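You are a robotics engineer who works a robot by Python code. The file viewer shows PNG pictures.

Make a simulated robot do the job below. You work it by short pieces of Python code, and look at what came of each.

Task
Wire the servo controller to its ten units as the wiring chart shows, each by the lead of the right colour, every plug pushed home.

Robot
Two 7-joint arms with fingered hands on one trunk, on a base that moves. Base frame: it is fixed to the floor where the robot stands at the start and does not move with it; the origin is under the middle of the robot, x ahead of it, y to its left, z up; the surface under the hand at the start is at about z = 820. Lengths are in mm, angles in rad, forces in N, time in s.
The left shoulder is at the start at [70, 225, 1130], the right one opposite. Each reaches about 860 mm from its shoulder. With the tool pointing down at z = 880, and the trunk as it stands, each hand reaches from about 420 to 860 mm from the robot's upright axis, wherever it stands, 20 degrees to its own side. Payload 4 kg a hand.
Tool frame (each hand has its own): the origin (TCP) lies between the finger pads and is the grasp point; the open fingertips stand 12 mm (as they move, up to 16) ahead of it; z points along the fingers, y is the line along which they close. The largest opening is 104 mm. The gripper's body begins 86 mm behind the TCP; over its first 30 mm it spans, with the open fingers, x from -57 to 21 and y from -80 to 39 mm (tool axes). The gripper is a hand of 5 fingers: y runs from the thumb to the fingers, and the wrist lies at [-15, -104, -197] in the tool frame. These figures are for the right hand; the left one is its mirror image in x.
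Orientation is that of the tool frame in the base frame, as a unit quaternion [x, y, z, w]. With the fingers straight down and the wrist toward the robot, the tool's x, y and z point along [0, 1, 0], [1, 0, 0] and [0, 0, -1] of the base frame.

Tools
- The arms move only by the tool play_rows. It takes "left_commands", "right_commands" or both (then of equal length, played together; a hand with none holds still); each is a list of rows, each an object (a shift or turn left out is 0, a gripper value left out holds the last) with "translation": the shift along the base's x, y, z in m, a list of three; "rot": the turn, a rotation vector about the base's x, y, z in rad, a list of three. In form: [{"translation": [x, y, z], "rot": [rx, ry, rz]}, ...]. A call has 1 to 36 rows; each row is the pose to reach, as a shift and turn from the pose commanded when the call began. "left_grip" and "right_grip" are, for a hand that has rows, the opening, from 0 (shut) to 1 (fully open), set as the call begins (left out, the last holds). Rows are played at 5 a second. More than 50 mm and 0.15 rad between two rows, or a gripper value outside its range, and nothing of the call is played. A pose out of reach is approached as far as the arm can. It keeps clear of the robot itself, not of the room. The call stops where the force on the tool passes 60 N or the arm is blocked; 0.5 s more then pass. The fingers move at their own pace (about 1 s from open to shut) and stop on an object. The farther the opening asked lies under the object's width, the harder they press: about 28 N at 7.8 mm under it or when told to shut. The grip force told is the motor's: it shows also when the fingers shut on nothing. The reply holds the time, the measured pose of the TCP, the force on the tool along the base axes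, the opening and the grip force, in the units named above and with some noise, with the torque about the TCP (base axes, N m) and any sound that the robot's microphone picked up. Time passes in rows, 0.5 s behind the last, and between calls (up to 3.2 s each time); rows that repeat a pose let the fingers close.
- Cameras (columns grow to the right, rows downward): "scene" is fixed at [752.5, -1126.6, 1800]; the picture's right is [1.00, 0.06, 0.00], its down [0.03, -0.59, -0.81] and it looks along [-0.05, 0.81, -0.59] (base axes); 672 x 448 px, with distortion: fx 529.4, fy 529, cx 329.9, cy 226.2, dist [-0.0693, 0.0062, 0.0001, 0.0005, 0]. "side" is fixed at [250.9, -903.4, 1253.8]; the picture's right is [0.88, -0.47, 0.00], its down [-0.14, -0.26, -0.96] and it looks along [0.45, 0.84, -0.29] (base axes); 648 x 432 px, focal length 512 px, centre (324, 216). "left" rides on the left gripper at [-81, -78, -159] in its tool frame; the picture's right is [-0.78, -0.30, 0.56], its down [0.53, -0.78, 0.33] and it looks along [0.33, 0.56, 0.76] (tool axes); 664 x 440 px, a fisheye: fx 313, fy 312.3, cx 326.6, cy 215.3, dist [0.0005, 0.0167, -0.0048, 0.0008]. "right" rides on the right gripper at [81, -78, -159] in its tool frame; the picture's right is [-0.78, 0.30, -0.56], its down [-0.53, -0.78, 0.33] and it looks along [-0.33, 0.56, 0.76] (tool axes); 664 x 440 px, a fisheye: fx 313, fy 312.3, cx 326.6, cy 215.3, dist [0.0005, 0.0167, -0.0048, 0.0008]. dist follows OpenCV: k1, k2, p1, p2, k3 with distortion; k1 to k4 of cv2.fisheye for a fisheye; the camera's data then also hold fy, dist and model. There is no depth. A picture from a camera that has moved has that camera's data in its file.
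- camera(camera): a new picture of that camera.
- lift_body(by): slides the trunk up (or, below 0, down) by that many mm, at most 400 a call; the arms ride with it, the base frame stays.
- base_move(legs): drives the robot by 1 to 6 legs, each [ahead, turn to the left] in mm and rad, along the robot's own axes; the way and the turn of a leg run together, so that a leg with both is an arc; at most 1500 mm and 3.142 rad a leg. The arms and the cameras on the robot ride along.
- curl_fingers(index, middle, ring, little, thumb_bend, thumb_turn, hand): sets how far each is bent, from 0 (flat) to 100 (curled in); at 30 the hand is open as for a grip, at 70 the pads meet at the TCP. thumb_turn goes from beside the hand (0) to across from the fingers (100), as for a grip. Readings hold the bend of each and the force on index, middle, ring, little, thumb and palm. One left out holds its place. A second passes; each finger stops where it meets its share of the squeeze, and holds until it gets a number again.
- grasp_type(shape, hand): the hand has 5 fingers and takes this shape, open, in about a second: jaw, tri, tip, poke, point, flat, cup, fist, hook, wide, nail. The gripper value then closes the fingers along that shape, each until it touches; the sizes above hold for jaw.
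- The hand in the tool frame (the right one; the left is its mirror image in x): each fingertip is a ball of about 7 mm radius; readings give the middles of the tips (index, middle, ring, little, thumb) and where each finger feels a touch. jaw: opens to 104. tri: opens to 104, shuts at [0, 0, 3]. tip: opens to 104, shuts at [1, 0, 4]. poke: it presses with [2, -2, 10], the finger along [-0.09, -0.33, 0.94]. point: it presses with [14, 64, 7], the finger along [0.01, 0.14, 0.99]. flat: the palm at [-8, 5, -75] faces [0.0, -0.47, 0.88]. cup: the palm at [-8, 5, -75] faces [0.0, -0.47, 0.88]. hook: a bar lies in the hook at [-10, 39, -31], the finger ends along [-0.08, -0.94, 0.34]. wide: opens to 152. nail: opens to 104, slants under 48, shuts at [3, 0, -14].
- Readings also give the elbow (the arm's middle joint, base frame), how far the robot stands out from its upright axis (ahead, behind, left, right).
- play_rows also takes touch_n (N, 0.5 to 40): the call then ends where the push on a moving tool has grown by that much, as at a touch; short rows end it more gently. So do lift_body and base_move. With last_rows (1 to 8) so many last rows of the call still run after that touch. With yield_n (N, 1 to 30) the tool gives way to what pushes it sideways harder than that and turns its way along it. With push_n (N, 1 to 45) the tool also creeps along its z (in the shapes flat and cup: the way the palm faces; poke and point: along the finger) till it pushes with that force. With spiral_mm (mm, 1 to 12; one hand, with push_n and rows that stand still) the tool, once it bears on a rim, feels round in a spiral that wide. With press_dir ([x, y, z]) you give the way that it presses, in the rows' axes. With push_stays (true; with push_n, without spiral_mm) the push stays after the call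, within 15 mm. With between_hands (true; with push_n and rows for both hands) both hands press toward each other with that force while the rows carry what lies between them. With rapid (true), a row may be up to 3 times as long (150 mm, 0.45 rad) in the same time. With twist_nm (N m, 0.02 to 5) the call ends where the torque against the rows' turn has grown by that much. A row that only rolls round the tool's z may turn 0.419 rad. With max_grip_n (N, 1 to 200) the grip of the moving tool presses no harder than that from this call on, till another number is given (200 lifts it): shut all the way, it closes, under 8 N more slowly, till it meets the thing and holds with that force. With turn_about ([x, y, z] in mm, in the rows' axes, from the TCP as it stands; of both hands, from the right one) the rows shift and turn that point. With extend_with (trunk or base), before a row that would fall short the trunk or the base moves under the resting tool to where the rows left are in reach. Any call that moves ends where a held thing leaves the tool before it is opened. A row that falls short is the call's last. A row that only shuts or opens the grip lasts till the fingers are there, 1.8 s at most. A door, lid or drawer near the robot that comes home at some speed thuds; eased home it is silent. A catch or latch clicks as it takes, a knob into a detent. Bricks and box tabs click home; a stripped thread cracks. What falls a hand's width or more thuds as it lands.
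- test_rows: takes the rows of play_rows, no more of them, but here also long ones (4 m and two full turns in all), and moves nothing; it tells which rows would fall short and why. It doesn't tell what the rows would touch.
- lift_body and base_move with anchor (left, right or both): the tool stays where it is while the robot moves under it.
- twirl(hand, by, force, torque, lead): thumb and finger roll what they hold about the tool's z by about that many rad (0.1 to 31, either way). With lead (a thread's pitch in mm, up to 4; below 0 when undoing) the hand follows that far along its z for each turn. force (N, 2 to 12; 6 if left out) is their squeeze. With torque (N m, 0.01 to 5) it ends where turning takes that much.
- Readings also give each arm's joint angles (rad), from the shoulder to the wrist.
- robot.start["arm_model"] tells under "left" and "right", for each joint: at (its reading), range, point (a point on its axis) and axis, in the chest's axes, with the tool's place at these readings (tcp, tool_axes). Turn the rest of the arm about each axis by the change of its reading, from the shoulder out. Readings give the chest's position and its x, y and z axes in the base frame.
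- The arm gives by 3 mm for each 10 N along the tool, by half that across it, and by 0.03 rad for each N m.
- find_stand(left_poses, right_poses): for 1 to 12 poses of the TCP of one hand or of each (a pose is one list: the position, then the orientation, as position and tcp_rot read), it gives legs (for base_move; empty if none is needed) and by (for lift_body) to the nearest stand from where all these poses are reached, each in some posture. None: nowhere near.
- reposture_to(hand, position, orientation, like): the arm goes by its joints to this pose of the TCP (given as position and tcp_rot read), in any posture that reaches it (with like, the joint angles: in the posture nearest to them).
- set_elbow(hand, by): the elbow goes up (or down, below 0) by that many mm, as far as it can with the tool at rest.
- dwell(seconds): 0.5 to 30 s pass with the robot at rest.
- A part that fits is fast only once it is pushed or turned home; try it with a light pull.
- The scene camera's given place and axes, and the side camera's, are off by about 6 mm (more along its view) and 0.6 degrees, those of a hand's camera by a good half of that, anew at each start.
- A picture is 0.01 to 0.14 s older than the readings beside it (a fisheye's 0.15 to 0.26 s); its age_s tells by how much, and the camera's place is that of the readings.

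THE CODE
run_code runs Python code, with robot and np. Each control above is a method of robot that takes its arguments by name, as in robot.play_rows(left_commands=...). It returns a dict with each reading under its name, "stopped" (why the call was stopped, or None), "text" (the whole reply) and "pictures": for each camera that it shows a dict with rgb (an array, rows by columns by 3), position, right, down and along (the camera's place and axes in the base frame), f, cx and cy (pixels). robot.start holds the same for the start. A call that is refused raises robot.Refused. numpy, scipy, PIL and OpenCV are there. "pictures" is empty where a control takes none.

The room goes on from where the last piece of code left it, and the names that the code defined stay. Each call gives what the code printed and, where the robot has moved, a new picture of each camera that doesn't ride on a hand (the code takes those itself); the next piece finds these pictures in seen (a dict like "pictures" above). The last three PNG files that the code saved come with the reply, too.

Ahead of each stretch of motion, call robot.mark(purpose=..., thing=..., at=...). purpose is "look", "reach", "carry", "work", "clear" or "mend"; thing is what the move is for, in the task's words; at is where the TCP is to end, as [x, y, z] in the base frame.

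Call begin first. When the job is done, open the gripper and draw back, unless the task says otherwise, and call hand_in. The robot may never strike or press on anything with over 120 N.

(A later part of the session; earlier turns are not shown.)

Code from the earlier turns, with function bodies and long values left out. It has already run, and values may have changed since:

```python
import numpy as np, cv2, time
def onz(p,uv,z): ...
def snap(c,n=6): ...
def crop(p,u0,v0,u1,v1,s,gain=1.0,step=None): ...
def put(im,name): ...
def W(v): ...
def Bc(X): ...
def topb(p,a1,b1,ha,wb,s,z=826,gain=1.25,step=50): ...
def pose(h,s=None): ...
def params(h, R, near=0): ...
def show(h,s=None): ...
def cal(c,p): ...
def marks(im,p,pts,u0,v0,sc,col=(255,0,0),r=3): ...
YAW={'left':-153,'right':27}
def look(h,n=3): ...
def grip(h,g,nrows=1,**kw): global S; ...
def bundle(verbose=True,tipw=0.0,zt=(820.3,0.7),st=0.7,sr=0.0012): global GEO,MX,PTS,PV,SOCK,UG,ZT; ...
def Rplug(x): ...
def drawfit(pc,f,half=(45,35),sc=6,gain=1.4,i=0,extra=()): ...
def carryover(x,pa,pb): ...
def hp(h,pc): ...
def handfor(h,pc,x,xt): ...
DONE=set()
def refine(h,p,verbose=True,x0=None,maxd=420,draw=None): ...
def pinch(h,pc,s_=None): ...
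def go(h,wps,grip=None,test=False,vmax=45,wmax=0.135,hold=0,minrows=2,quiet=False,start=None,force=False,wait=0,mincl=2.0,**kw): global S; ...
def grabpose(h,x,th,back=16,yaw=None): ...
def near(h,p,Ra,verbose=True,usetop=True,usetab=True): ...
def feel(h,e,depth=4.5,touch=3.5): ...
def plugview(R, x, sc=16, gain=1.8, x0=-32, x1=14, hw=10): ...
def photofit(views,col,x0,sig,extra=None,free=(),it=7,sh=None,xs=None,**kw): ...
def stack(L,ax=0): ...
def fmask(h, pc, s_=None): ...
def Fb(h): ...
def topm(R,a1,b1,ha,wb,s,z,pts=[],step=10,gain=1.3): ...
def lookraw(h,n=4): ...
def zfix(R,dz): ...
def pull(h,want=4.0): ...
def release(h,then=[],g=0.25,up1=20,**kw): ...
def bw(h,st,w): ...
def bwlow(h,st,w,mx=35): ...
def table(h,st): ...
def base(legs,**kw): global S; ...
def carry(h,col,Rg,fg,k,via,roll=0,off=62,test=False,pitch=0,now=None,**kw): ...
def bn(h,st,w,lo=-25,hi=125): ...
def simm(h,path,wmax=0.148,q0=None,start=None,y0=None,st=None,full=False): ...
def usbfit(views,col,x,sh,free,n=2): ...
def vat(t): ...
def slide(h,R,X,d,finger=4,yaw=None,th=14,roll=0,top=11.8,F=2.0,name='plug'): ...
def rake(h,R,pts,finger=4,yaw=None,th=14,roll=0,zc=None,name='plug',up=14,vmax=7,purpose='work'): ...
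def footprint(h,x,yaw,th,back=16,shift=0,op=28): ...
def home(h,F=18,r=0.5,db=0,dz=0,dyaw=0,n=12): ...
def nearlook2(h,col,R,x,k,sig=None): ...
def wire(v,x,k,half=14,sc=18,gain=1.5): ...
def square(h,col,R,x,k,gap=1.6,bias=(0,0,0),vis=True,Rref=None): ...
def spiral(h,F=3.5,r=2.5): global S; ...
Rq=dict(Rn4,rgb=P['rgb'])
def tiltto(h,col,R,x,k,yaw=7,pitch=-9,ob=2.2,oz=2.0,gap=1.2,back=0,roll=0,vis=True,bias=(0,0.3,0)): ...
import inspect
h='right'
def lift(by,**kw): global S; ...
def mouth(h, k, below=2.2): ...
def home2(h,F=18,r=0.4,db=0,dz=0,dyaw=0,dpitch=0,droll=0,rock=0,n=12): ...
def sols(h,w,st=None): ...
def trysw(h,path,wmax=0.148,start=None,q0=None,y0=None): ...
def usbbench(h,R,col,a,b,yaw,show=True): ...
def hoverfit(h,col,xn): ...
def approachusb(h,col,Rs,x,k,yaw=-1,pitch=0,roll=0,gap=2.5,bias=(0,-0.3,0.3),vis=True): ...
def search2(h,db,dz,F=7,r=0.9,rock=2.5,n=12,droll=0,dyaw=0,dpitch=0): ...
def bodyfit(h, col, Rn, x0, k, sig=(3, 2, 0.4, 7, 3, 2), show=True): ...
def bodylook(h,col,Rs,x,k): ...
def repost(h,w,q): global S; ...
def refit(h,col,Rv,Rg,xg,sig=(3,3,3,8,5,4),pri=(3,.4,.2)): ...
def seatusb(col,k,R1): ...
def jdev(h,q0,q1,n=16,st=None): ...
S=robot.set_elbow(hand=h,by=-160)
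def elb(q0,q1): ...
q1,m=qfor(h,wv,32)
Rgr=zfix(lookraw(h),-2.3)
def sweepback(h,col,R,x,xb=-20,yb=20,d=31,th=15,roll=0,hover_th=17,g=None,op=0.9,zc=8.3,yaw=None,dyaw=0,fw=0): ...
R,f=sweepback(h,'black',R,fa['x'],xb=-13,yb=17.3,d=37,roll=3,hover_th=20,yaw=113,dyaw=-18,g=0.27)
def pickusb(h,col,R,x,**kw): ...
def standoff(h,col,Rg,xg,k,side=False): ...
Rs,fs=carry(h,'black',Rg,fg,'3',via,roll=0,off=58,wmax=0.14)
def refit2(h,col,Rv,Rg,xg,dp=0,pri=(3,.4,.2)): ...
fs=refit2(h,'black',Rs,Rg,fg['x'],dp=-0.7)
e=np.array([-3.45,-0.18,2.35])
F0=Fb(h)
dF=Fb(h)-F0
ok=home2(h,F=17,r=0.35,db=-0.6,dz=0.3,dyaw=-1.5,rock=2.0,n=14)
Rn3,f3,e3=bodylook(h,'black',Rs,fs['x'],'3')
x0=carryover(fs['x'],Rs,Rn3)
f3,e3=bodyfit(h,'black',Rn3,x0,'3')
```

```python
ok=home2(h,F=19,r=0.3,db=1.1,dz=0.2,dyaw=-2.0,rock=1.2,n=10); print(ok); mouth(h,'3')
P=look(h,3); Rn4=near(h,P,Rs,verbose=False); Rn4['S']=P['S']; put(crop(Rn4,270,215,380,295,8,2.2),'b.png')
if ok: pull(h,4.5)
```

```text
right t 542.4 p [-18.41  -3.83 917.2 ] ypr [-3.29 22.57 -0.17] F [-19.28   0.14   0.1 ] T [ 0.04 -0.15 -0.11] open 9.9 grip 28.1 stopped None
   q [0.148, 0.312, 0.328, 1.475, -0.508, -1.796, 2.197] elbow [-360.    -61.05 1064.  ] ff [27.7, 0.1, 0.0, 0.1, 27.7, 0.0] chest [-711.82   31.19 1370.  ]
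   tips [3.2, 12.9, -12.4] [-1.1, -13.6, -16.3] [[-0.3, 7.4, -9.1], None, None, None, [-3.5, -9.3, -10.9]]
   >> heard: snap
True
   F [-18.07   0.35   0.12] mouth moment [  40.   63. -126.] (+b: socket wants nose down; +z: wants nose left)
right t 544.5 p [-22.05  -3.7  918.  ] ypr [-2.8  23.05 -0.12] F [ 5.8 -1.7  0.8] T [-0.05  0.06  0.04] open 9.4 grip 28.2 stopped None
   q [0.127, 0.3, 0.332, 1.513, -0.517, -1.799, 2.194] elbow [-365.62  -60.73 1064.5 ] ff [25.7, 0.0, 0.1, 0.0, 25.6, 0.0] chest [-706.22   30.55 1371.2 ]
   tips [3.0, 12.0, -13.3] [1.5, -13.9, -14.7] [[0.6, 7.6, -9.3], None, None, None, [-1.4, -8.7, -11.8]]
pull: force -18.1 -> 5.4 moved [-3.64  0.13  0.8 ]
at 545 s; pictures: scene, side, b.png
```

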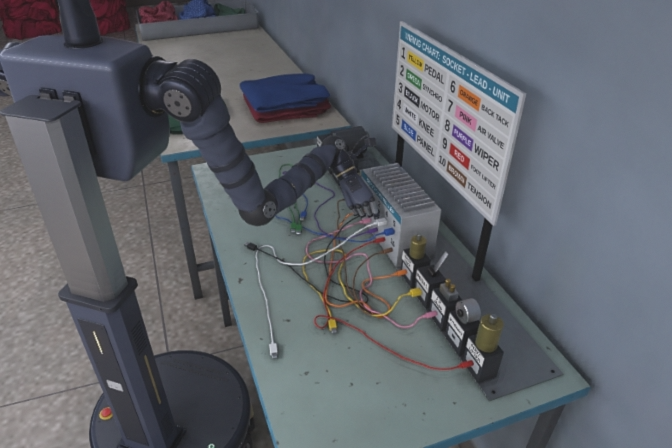

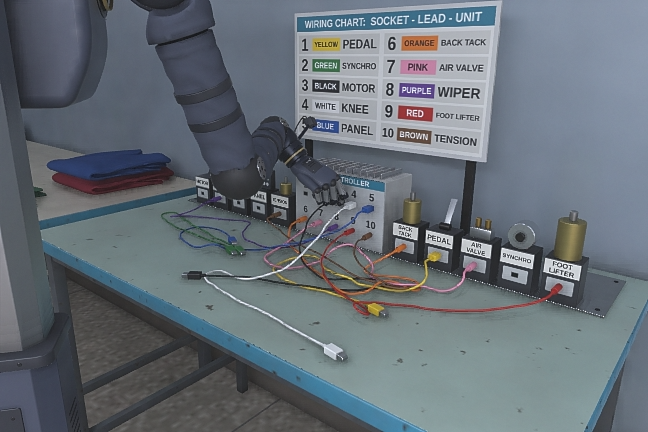

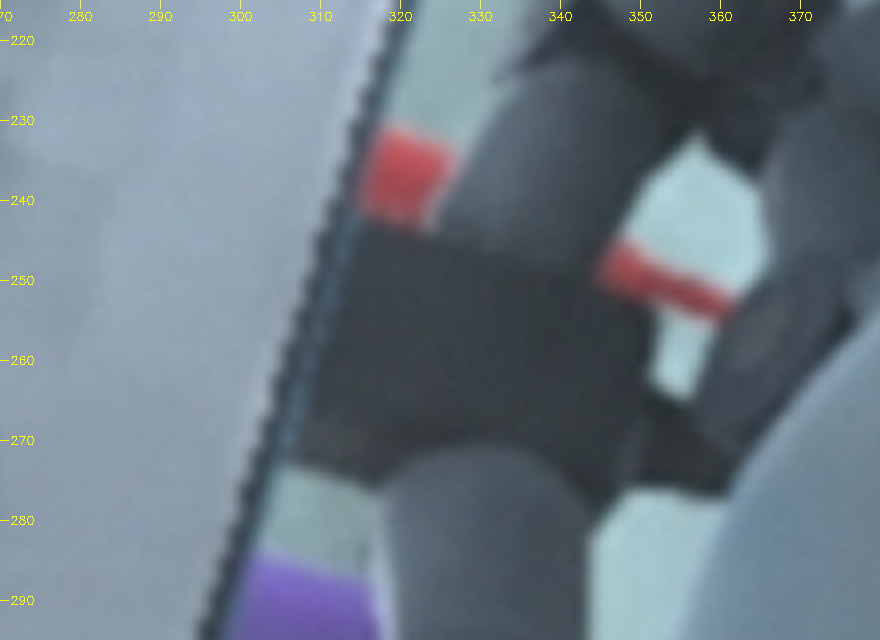

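```python
DONE.add('3')
robot.mark(purpose='clear',thing='black plug in socket 3',at=W([-115,15,962]).tolist())
release(h,then=[[-118,15,962,14,25,8]],g=0.18,hold=1)
P=look(h,4); R1=refine(h,P); R1['h']=h; R1['S']=P['S']
f=seatusb('black','3',R1); put(stack([drawfit(R1,f,(48,34),7,gain=1.4),crop(R1,0,0,664,440,1,1.3,100)],1),'a.png')
def usbv(views,col,a,b,yaw,sig=(6,6,.01,12,.01,.01)):
    x=np.array([a,b,ZT+6.2,yaw,0,0.])
    for it in range(2): f=photofit(views,col,x,sig,xmin=-28,it=7); x=f['x']
    print(col,x,round(f['rms'],2)); return f
m0=np.zeros((440,664),np.uint8)
g1=usbv([(Rgr,m0)],'green',-215,111,250); g2=usbv([(Rgr,m0)],'green',-228,126,251); b1=usbv([(Rgr,m0)],'blue',-184,176,240)
sc_=cal('scene',snap('scene',8)); put(stack([topb(sc_,-80,550,400,700,1.8,gain=1.5),np.hstack([drawfit(Rgr,g,(30,30),7,gain=1.6) for g in (g1,g2,b1)])]),'b.png')
```

```text
right t 548.1 p [-121.45   14.47  962.4 ] ypr [13.5  24.65  7.95] F [ 0.79 -0.44  0.3 ] T [ 0.04  0.01 -0.01] open 19.4 grip 0.1 stopped None
   q [-0.183, 0.168, 0.346, 2.087, -0.419, -1.806, 2.002] elbow [-459.77 -117.25 1050.8 ] ff [0.0, 0.1, 0.0, 0.1, 0.1, 0.0] chest [-707.05   30.91 1370.6 ]
refine n 274 ['1', '2', 'BACK', 'PANEL', 'TENSION', 'ctrl'] [ 0.89 -0.21 -1.3 ] [0.   0.1  0.11] sd [0.27 0.28 0.16] med 0.17 bias [ 0.1 -0.1]
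seat black 3 gap 0.58 [-1.6  -1.56  1.39] 2.37
green [-216.17  110.02  825.57  249.25    0.      0.  ] 2.16
green [-228.37  125.38  825.57  249.49    0.      0.  ] 1.87
blue [-181.78  176.99  825.57  241.55    0.      0.  ] 2.73
at 548 s; pictures: scene, side, a.png, b.png
```

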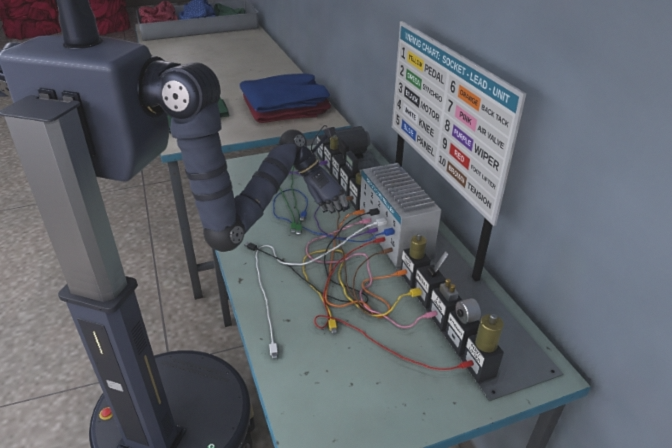

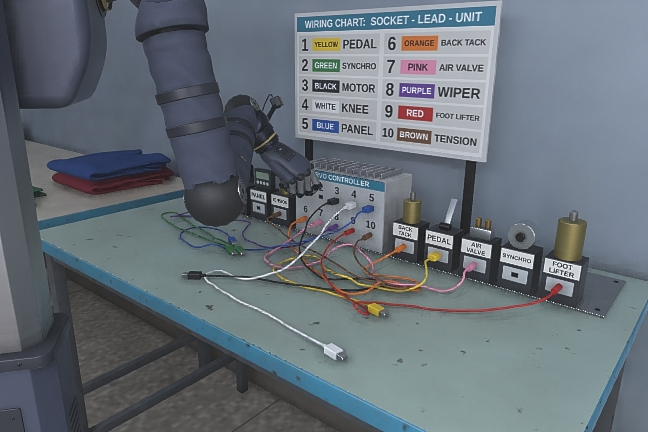

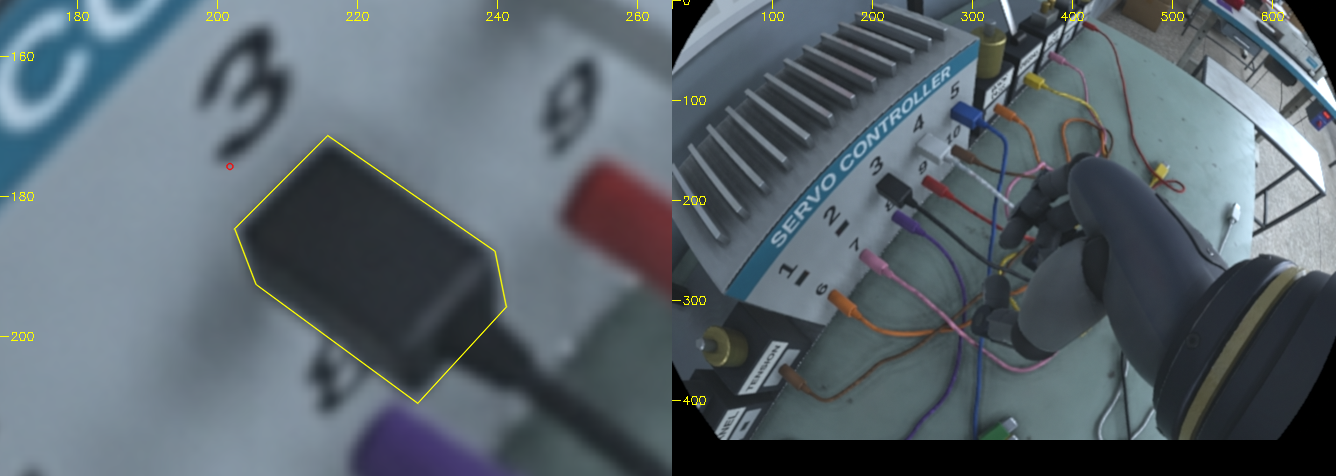

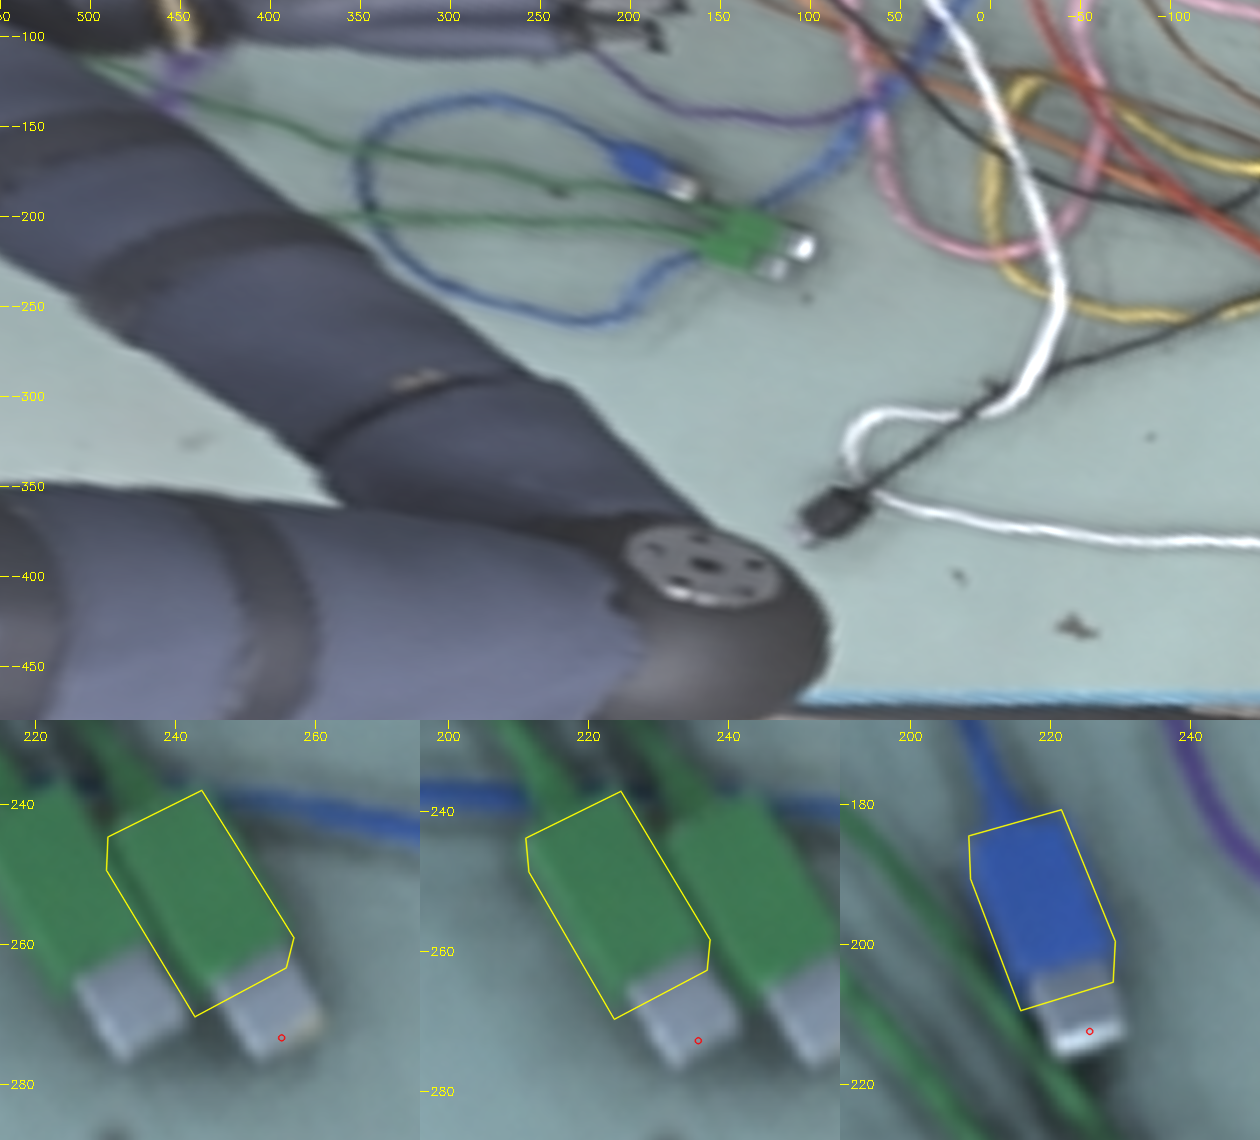

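```python
xg=g1['x'].copy(); wg=grabpose(h,xg,18,-11.5); hov=wg+[0,0,34,0,0,0]; print(hov)
for via in ([[-175,40,965,75,20,20],[-205,80,945,150,20,20],[-225,100,900,215,19,8]],
            [[-160,60,965,75,20,20],[-190,110,945,150,20,18],[-215,110,900,215,19,8]]):
    o,Pm=trysw(h,via+[hov],wmax=0.149)
sols(h,wg)
```

```text
[-221.94   98.17  847.95  249.25   18.      0.  ]
30 [0.58 0.57 2.06 0.28 1.42 0.22 1.04] err 0 end [ 0.26  0.74 -0.46  1.23  1.4  -1.69 -1.71] clr (53.9, 'wrist', 'ctrl') dq 0.16 every row is in reach
30 [0.7  0.58 2.1  0.31 1.44 0.22 1.04] err 0 end [ 0.26  0.73 -0.45  1.23  1.38 -1.7  -1.71] clr (53.9, 'wrist', 'ctrl') dq 0.16 every row is in reach
  sw -120 [ 1.18  0.    2.36  1.09 -1.77 -1.39 -2.9 ] 0.1 1232
  sw -100 [ 1.04 -0.1   2.05  1.09 -1.47 -1.57 -2.91] 0.09 1196
  sw -80 [ 0.87 -0.16  1.73  1.09 -1.17 -1.75 -2.86] 0.14 1157
  sw -60 [ 0.7  -0.16  1.4   1.09 -0.85 -1.91 -2.76] 0.1 1120
  sw 40 [ 0.22  0.49 -0.11  1.09  1.01 -1.84 -1.87] 0.17 1090
  sw 60 [ 0.28  0.66 -0.45  1.09  1.32 -1.67 -1.8 ] 0.34 1120
  sw 80 [ 0.42  0.8  -0.85  1.09  1.62 -1.48 -1.78] 0.53 1157
  sw 100 [ 0.65  0.88 -1.32  1.09  1.92 -1.3  -1.82] 0.71 1196
  sw 120 [ 0.93  0.88 -1.84  1.09  2.25 -1.14 -1.91] 0.62 1232
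  sw 140 [ 1.16  0.8  -2.31  1.09  2.62 -1.01 -2.07] 0.24 1262
at 548 s; pictures: scene, side
```

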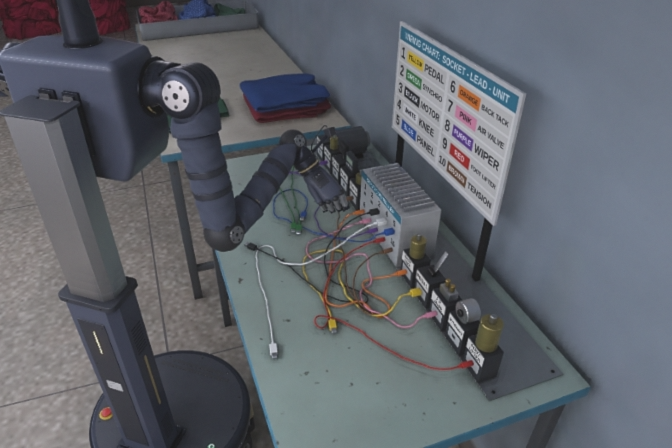

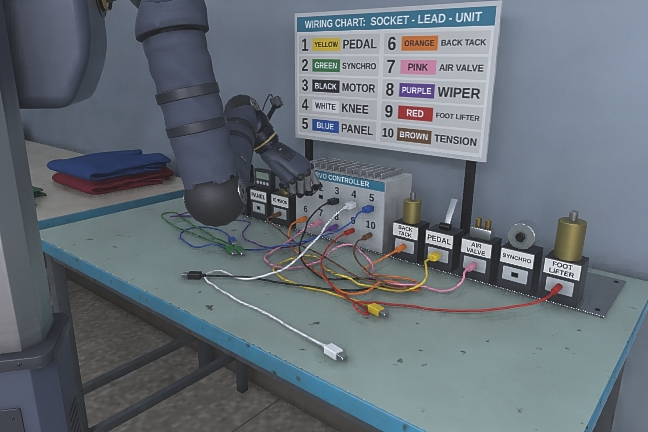

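```python
via=[[-170,55,965,75,20,20],[-200,100,945,150,20,18],[-220,105,900,215,19,8]]
robot.mark(purpose='reach',thing='green plug',at=W(wg[:3]).tolist())
go(h,via+[hov],grip=0.24,wmax=0.149,hold=3)
R=zfix(lookraw(h),-2.3); m=fmask(h,R)
g1=usbv([(R,m),(Rgr,m0)],'green',*g1['x'][[0,1,3]]); ga=usbv([(R,m)],'green',*g1['x'][[0,1,3]]); gb=usbv([(R,m)],'green',*g2['x'][[0,1,3]])
put(stack([np.hstack([drawfit(R,g,(50,40),5,gain=1.6) for g in (ga,gb)]),np.hstack([topm(R,-130,200,170,200,2.6,ZT+6),cv2.resize(crop(R,0,0,664,440,1,1.3,100),(667,442))])]),'a.png')
```

```text
Traceback (most recent call last):
  File "code266", line 3, in <module>
    go(h,via+[hov],grip=0.24,wmax=0.149,hold=3)
    ~~^^^^^^^^^^^^^^^^^^^^^^^^^^^^^^^^^^^^^^^^^
  File "code53", line 16, in go
    S=robot.play_rows(**a,**kw)
Refused: row 3 steps farther than a row can; nothing moved
at 548 s; pictures: scene, side
```

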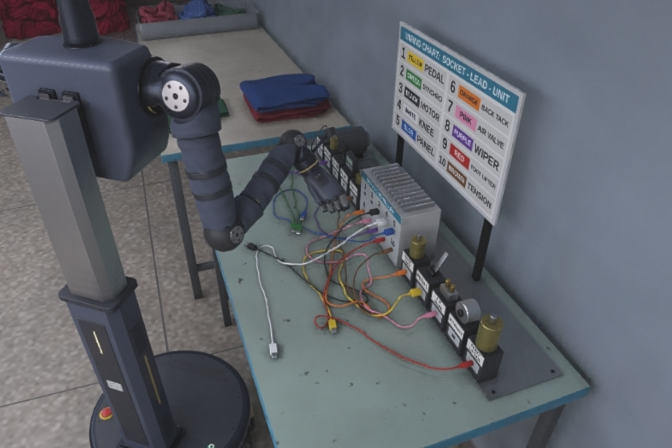

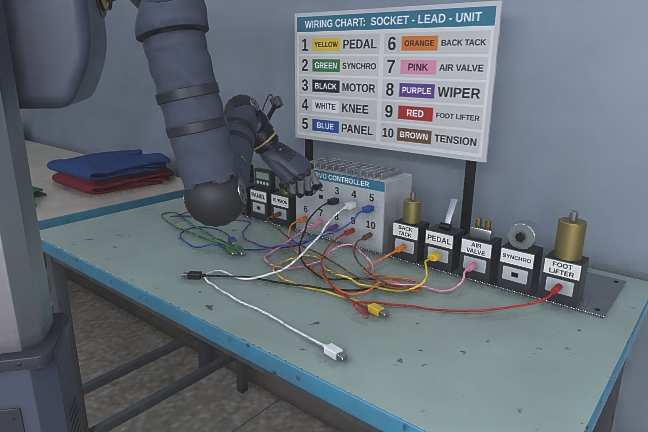

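```python
go(h,via+[hov],grip=0.24,wmax=0.14,hold=3)
R=zfix(lookraw(h),-2.3); m=fmask(h,R)
ga=usbv([(R,m)],'green',*g1['x'][[0,1,3]]); gb=usbv([(R,m)],'green',*g2['x'][[0,1,3]])
put(stack([np.hstack([drawfit(R,g,(50,40),5,gain=1.6) for g in (ga,gb)]),np.hstack([topm(R,-130,200,170,200,2.6,ZT+6),cv2.resize(crop(R,0,0,664,440,1,1.3,100),(667,442))])]),'a.png')
```

```text
right t 555.2 p [-220.92   98.28  847.8 ] ypr [-110.46   18.06   -0.07] F [ 0.29  0.42 -0.2 ] T [-0.03  0.01 -0.01] open 25.7 grip 0.2 stopped None
   q [0.286, 0.754, -0.504, 1.222, 1.426, -1.676, -1.71] elbow [-258.72 -108.59 1138.1 ] ff [0.0, 0.0, 0.0, 0.1, 0.0, 0.0] chest [-707.23   30.98 1370.6 ]
green [-216.22  104.11  825.57  252.13    0.      0.  ] 6.14
green [-226.63  126.82  825.57  248.89    0.      0.  ] 8.15
at 555 s; pictures: scene, side, a.png
```

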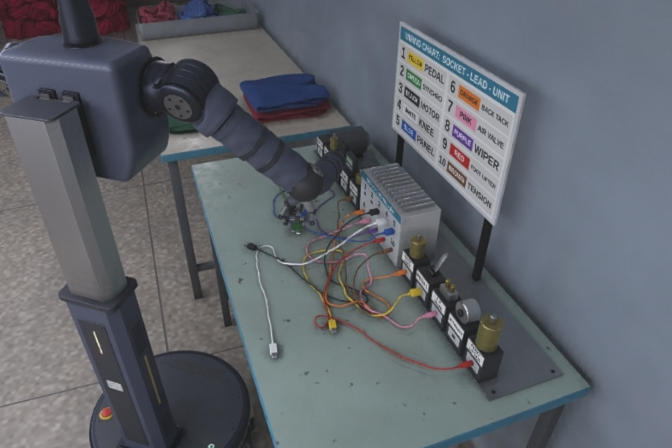

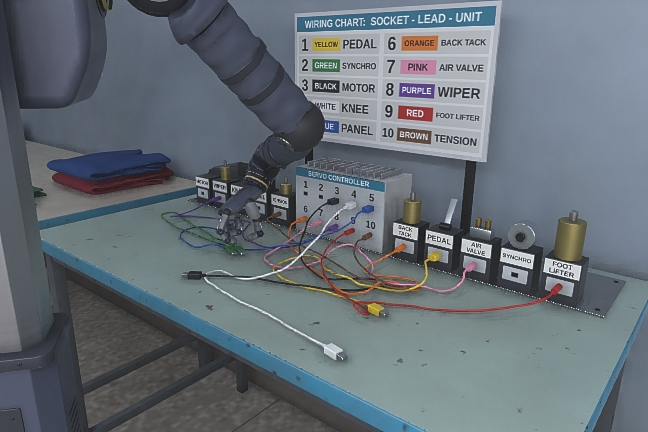

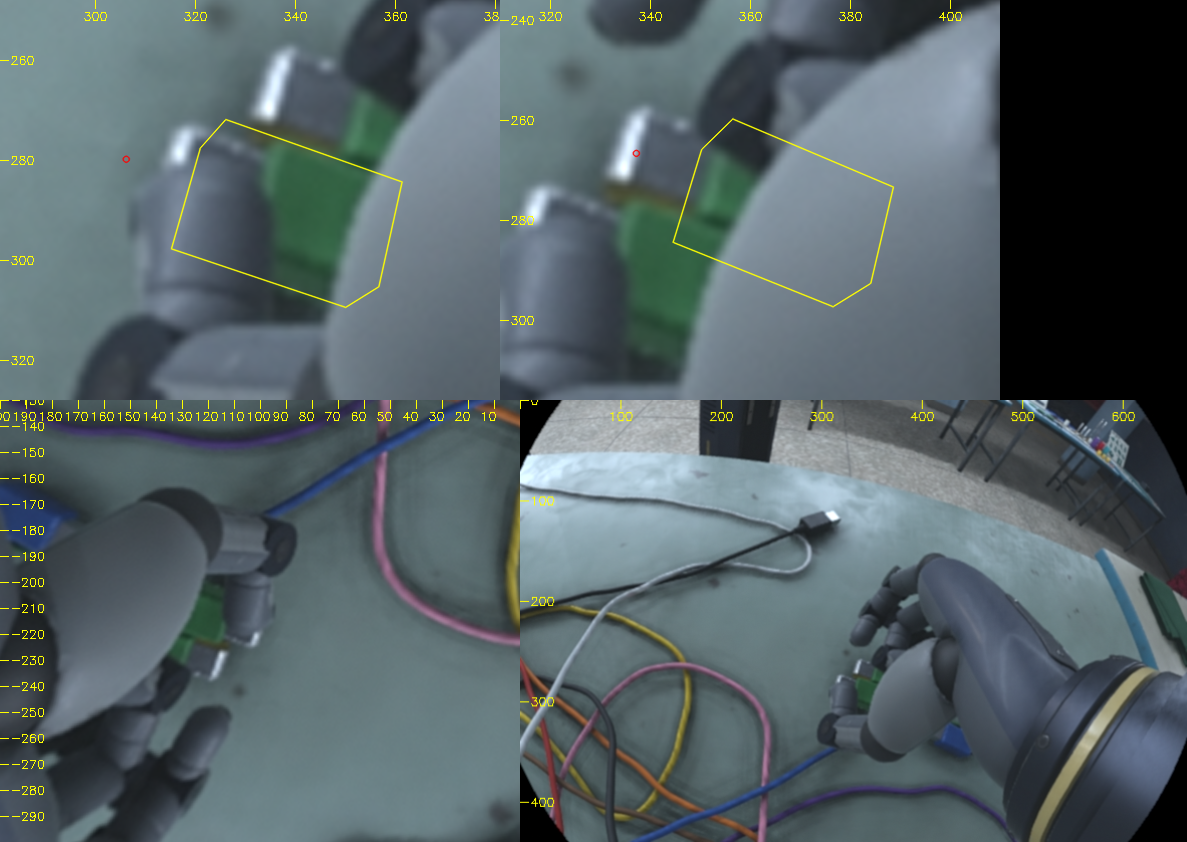

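```python
def px(R,u,v,z): return Bc(onz(R,[u,v],z)) if True else None
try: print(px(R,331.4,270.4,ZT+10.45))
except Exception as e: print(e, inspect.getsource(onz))
```

```text
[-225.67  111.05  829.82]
at 555 s; pictures: none, as the robot has not moved
```

```python
zt=ZT+10.45
print('G2 tip corners',px(R,331.4,270.4,zt),px(R,338,257.6,zt),'pred',[(g2['x'][:3]+Rplug(g2['x'])@[12,y,0])[:2] for y in (6,-6)])
print('G1 right tip corner',px(R,318,273.4,zt),'pred',(g1['x'][:3]+Rplug(g1['x'])@[12,-6,0])[:2])
im=crop(R,295,235,375,315,10,1.6)
pts=[W(g['x'][:3]+Rplug(g['x'])@[a,y,zz]) for g in (g1,g2) for a,y,zz in ((12,6,4.25),(12,-6,4.25),(0,7.6,6.2),(0,-7.6,6.2))]
put(marks(im,R,pts,295,235,10),'a.png')
```

```text
G2 tip corners [-225.67  111.05  829.82] [-235.58  116.54  829.82] pred [array([-226.95,  112.04]), array([-238.19,  116.24])]
G1 right tip corner [-222.97  101.39  829.82] pred [-226.03  100.93]
at 555 s; pictures: a.png
```

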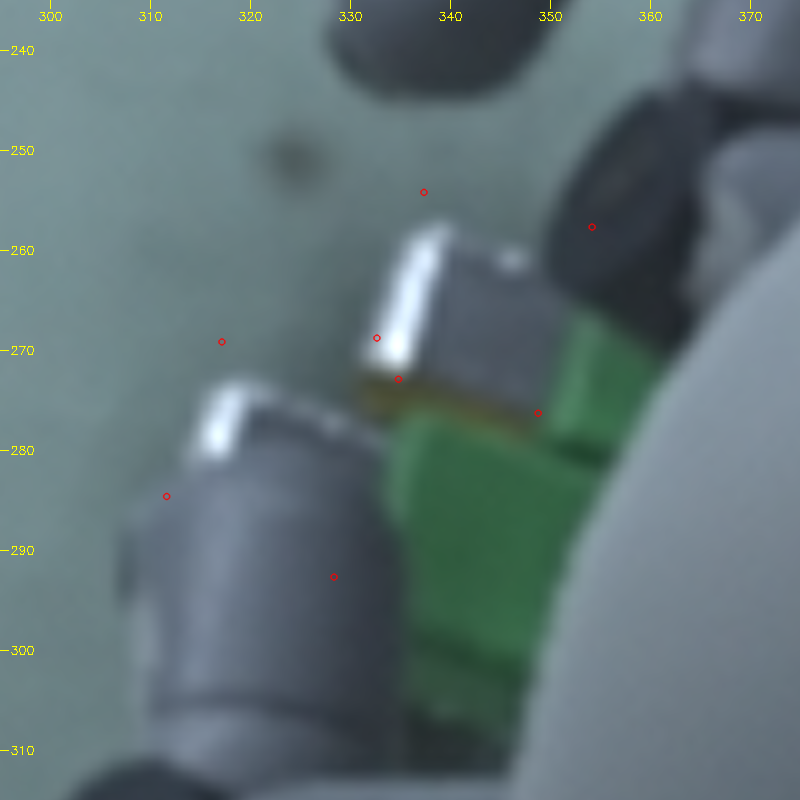

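```python
def shelldraw(h,col,R,x,fwd,lat,th=18,dyaw=0,x0=11.5,x1=5.5,up=2.5,g=0.27,back=18.5,hth=22):
    Rp=Rplug(x); wa=grabpose(h,x,th,-x0)+[0,0,up-2.3,0,0,0]; wb=wa+np.r_[Rp@[x1-x0,0,0],0,0,0]; st=hp(h,R)
    go(h,[wa+[0,0,13,0,0,0],wa]+([wb] if x1!=x0 else []),start=st,vmax=6,wmax=0.05,touch_n=3,quiet=True); show(h); print(S.get(h+'_touch'))
    if S['stopped']: raise RuntimeError('touched')
    grip(h,0.0,nrows=1,max_grip_n=8)
    return wb
xg=g1['x']+[2.6,0.1,0,0,0,0]
wb=shelldraw(h,'green',R,xg,44,-6)
Rq=zfix(lookraw(h),-2.3); put(crop(Rq,270,190,400,320,6,1.6),'a.png')
```

```text
>> stopped in row 8 (right hand): the force on the tool changed by as much as was asked; the commanded pose now lies on the row's line, as far along as the tool got
right t 557.4 p [-220.25   96.26  817.  ] ypr [-110.56   18.07   -0.22] F [-0.17  0.62  0.8 ] T [ 0.04  0.01 -0.01] open 25.7 grip 0.0 stopped stopped in row 8 (right hand): the force on the tool changed by as much as was asked; the commanded pose now lies on the row's line, as far along as the tool got
   q [0.307, 0.7, -0.531, 1.094, 1.389, -1.634, -1.792] elbow [-263.85  -95.33 1130.3 ] ff [0.0, 0.0, 0.8, 0.1, 0.0, 0.1] chest [-707.01   31.   1370.5 ]
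[None, None, [-32.7, 24.0, -27.5], None, None]
Traceback (most recent call last):
  File "code270", line 8, in <module>
    wb=shelldraw(h,'green',R,xg,44,-6)
  File "code270", line 4, in shelldraw
    if S['stopped']: raise RuntimeError('touched')
                     ^^^^^^^^^^^^^^^^^^^^^^^^^^^^^
RuntimeError: touched
at 557 s; pictures: scene, side
```

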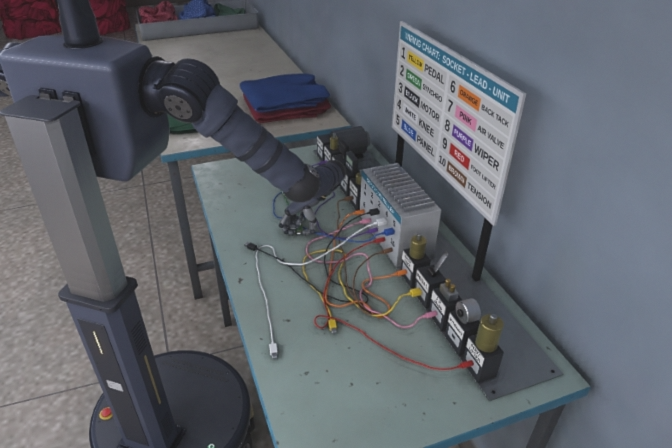

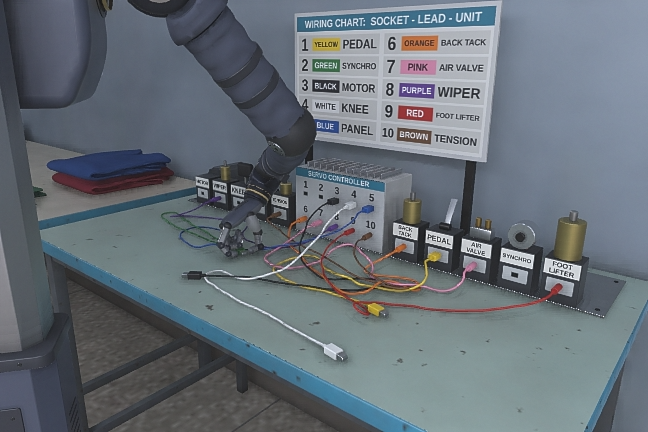

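```python
Rq=zfix(lookraw(h),-2.3)
wb=grabpose(h,xg,10,-5.5)+[0,0,2.8-2.3,0,0,0]
go(h,[wb],start=hp(h,Rq),vmax=4,wmax=0.06,touch_n=3); print(S.get(h+'_touch'))
if not S['stopped']:
    grip(h,0.0,nrows=1,max_grip_n=9)
Rq=zfix(lookraw(h),-2.3); put(crop(Rq,270,190,400,320,6,1.6),'a.png'); print(pinch(h,Rq),Rplug(xg).T@(pinch(h,Rq)-xg[:3]))
```

```text
right t 558.9 p [-216.53  108.37  816.1 ] ypr [-110.55    9.9    -0.05] F [0.6 0.4 0.1] T [ 0.04  0.01 -0.01] open 25.7 grip 0.0 stopped None
   q [0.237, 0.731, -0.475, 1.185, 1.415, -1.541, -1.848] elbow [-269.19 -114.57 1130.1 ] ff [0.1, 0.0, 0.0, 0.0, 0.1, 0.0] chest [-707.06   31.13 1370.6 ]
None
right t 560.4 p [-216.48  108.24  816.3 ] ypr [-110.56    9.82   -0.13] F [ 0.26 -0.66  0.4 ] T [0.01 0.04 0.05] open 7.4 grip 4.2 stopped None
   q [0.237, 0.731, -0.473, 1.185, 1.415, -1.541, -1.85] elbow [-269.19 -114.57 1130.1 ] ff [3.2, 0.1, 0.0, 0.1, 3.7, 0.0] chest [-707.27   30.89 1370.6 ]
   tips [3.0, 9.0, -14.0] [3.6, -13.9, -15.4] [[1.9, 3.8, -11.3], None, None, None, [2.1, -7.9, -14.0]]
[-215.34  105.18  830.62] [5.25 0.1  5.05]
at 561 s; pictures: scene, side, a.png
```

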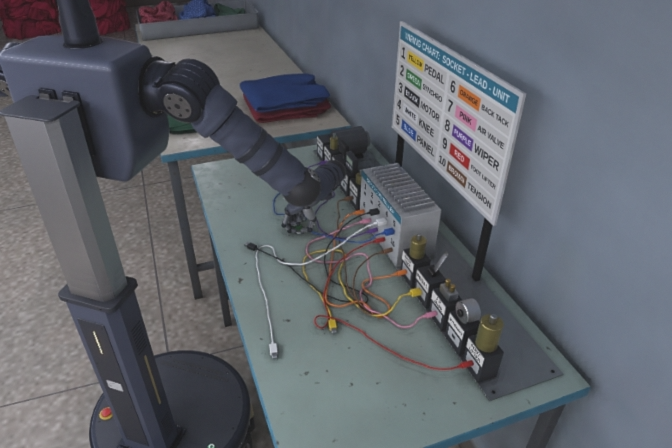

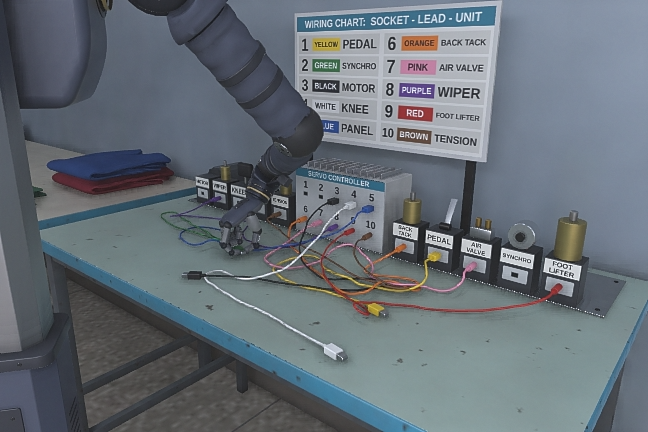

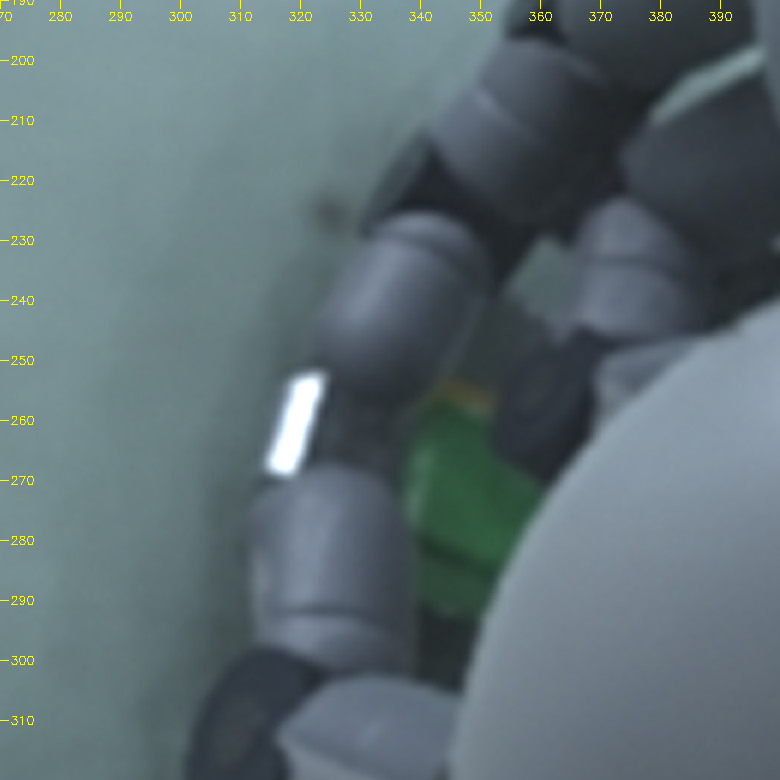

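```python
xn=np.array([-262,50,xg[2],257,0,0.]); xm=xg.copy(); xm[:3]+=Rplug(xg)@[32,-3,0]
def moved(h,R,x,xt,dz=0): w=handfor(h,R,x,xt); w[2]+=dz; return w
robot.mark(purpose='work',thing='draw the green plug clear of its twin',at=W(moved(h,Rq,xg,xn)[:3]).tolist())
go(h,[moved(h,Rq,xg,xm,1.0),moved(h,Rq,xg,xn,0.3)],start=hp(h,Rq),vmax=13,wmax=0.05); print(S.get(h+'_touch'))
p,Rt=pose(h); e=params(h,Rt,YAW[h]); w=grabpose(h,xn,20,18)
robot.mark(purpose='reach',thing='green plug',at=W(w[:3]).tolist())
go(h,[np.r_[p+[0,0,6],e],w+[0,0,17,0,0,0]],grip=0.28,wait=2,vmax=10,wmax=0.06,hold=2)
R,f=hoverfit(h,'green',xn)
put(np.hstack([topm(R,-150,170,190,190,3,ZT+6),cv2.resize(crop(R,0,0,664,440,1,1.3,100),(860,570))]),'b.png')
```

```text
right t 562.7 p [-263.66   49.5   815.5 ] ypr [-103.25    9.99   -0.28] F [0.9  0.59 1.8 ] T [0.01 0.03 0.01] open 7.4 grip 4.1 stopped None
   q [0.017, 0.836, -0.457, 1.431, 1.429, -1.494, -1.869] elbow [-279.65 -173.79 1143.2 ] ff [3.8, 0.0, 0.0, 0.0, 4.6, 0.0] chest [-707.15   31.17 1370.6 ]
[[2.4, 3.2, -10.5], None, None, None, [1.0, -7.8, -14.2]]
right t 565.7 p [-260.87   65.05  831.2 ] ypr [-102.77   20.      0.51] F [-0.74  0.31 -0.7 ] T [-0.02 -0.01  0.  ] open 29.3 grip 0.0 stopped None
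   q [0.178, 0.775, -0.545, 1.353, 1.379, -1.66, -1.726] elbow [-272.85 -136.27 1138.4 ] ff [0.0, 0.1, 0.0, 0.0, 0.0, 0.0] chest [-707.19   31.08 1370.6 ]
green [-262.83   56.15  825.57  254.85] 0.23 38
green [-262.61   57.24  825.57  255.67] 3.89 2027
green [-265.19   51.09  825.57  249.51] 4.34 2019
at 566 s; pictures: scene, side, a.png, b.png
```

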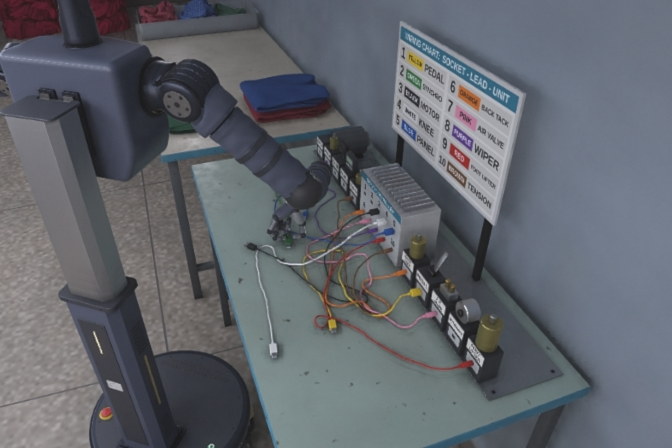

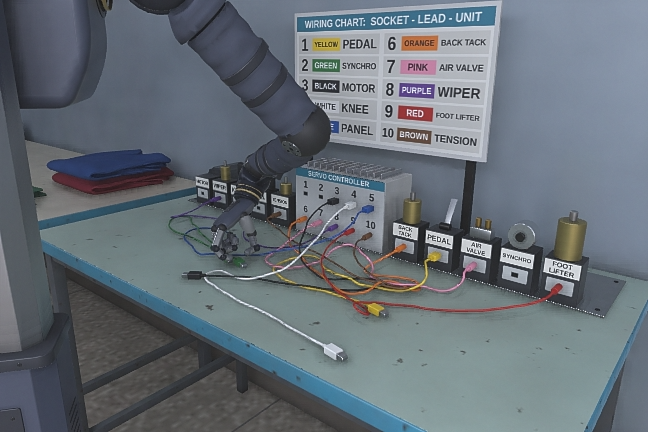

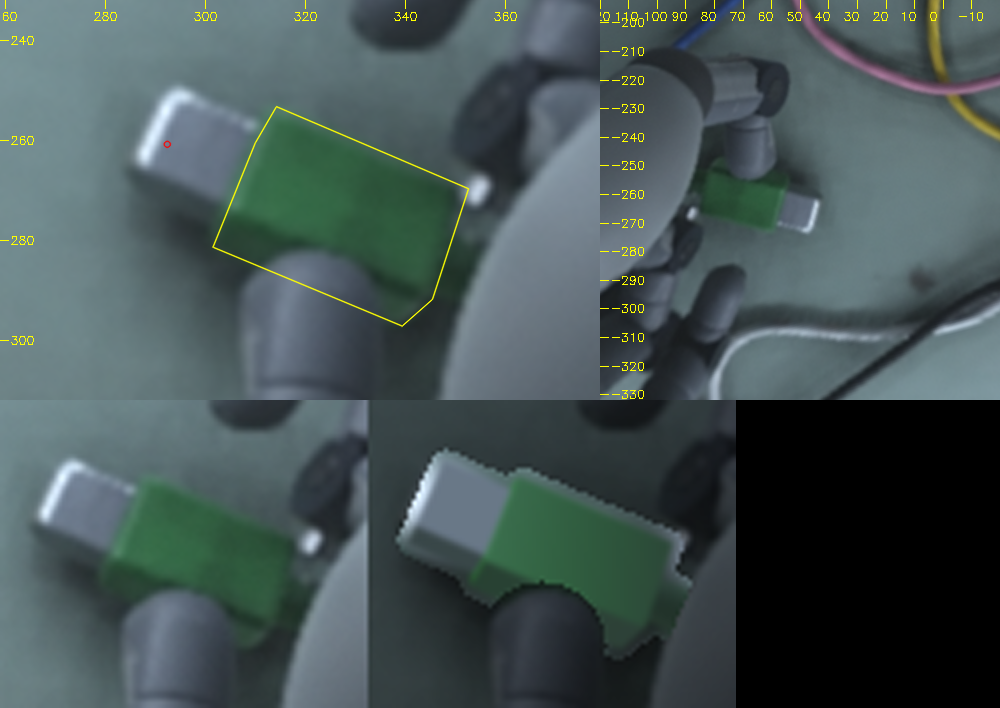

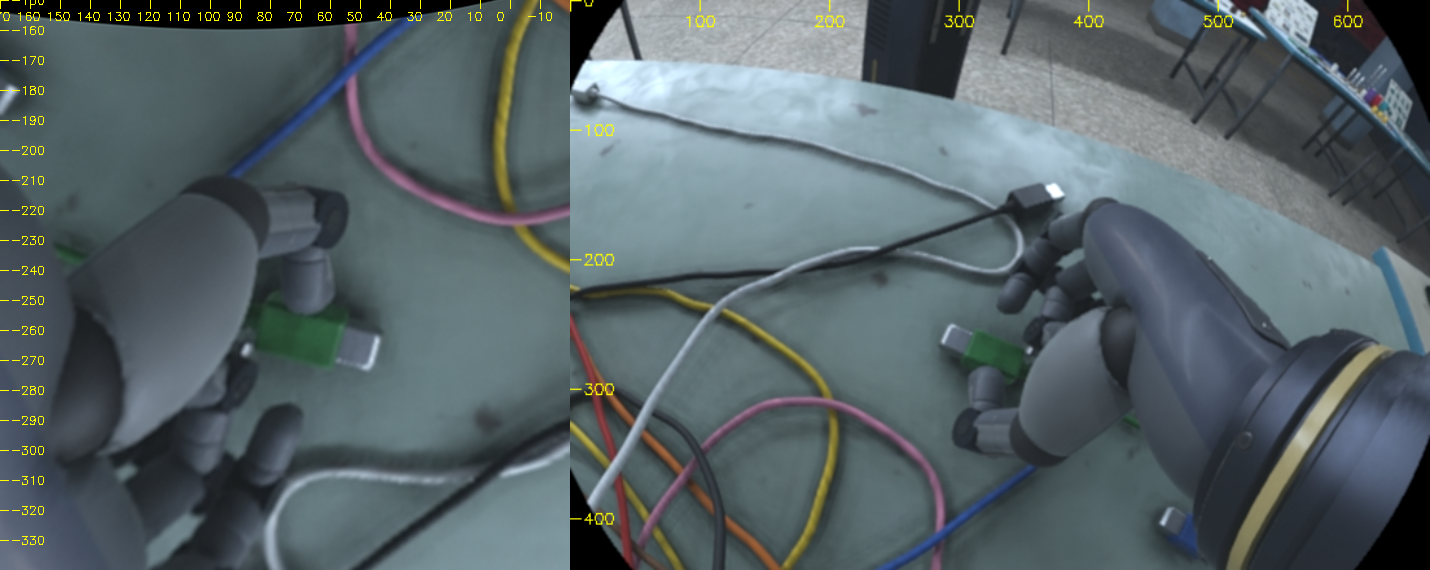

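```python
sc_=cal('scene',snap('scene',10)); sd_=cal('side',snap('side',10))
put(np.hstack([crop(sc_,260,195,330,265,10,1.6),crop(sd_,190,220,270,290,10,1.5)]),'a.png')
put(stack([topb(sc_,-100,400,260,450,2.6,gain=1.6),topb(sd_,-100,400,260,450,2.6,gain=1.4)]),'b.png')
```

```text
at 566 s; pictures: a.png, b.png
```

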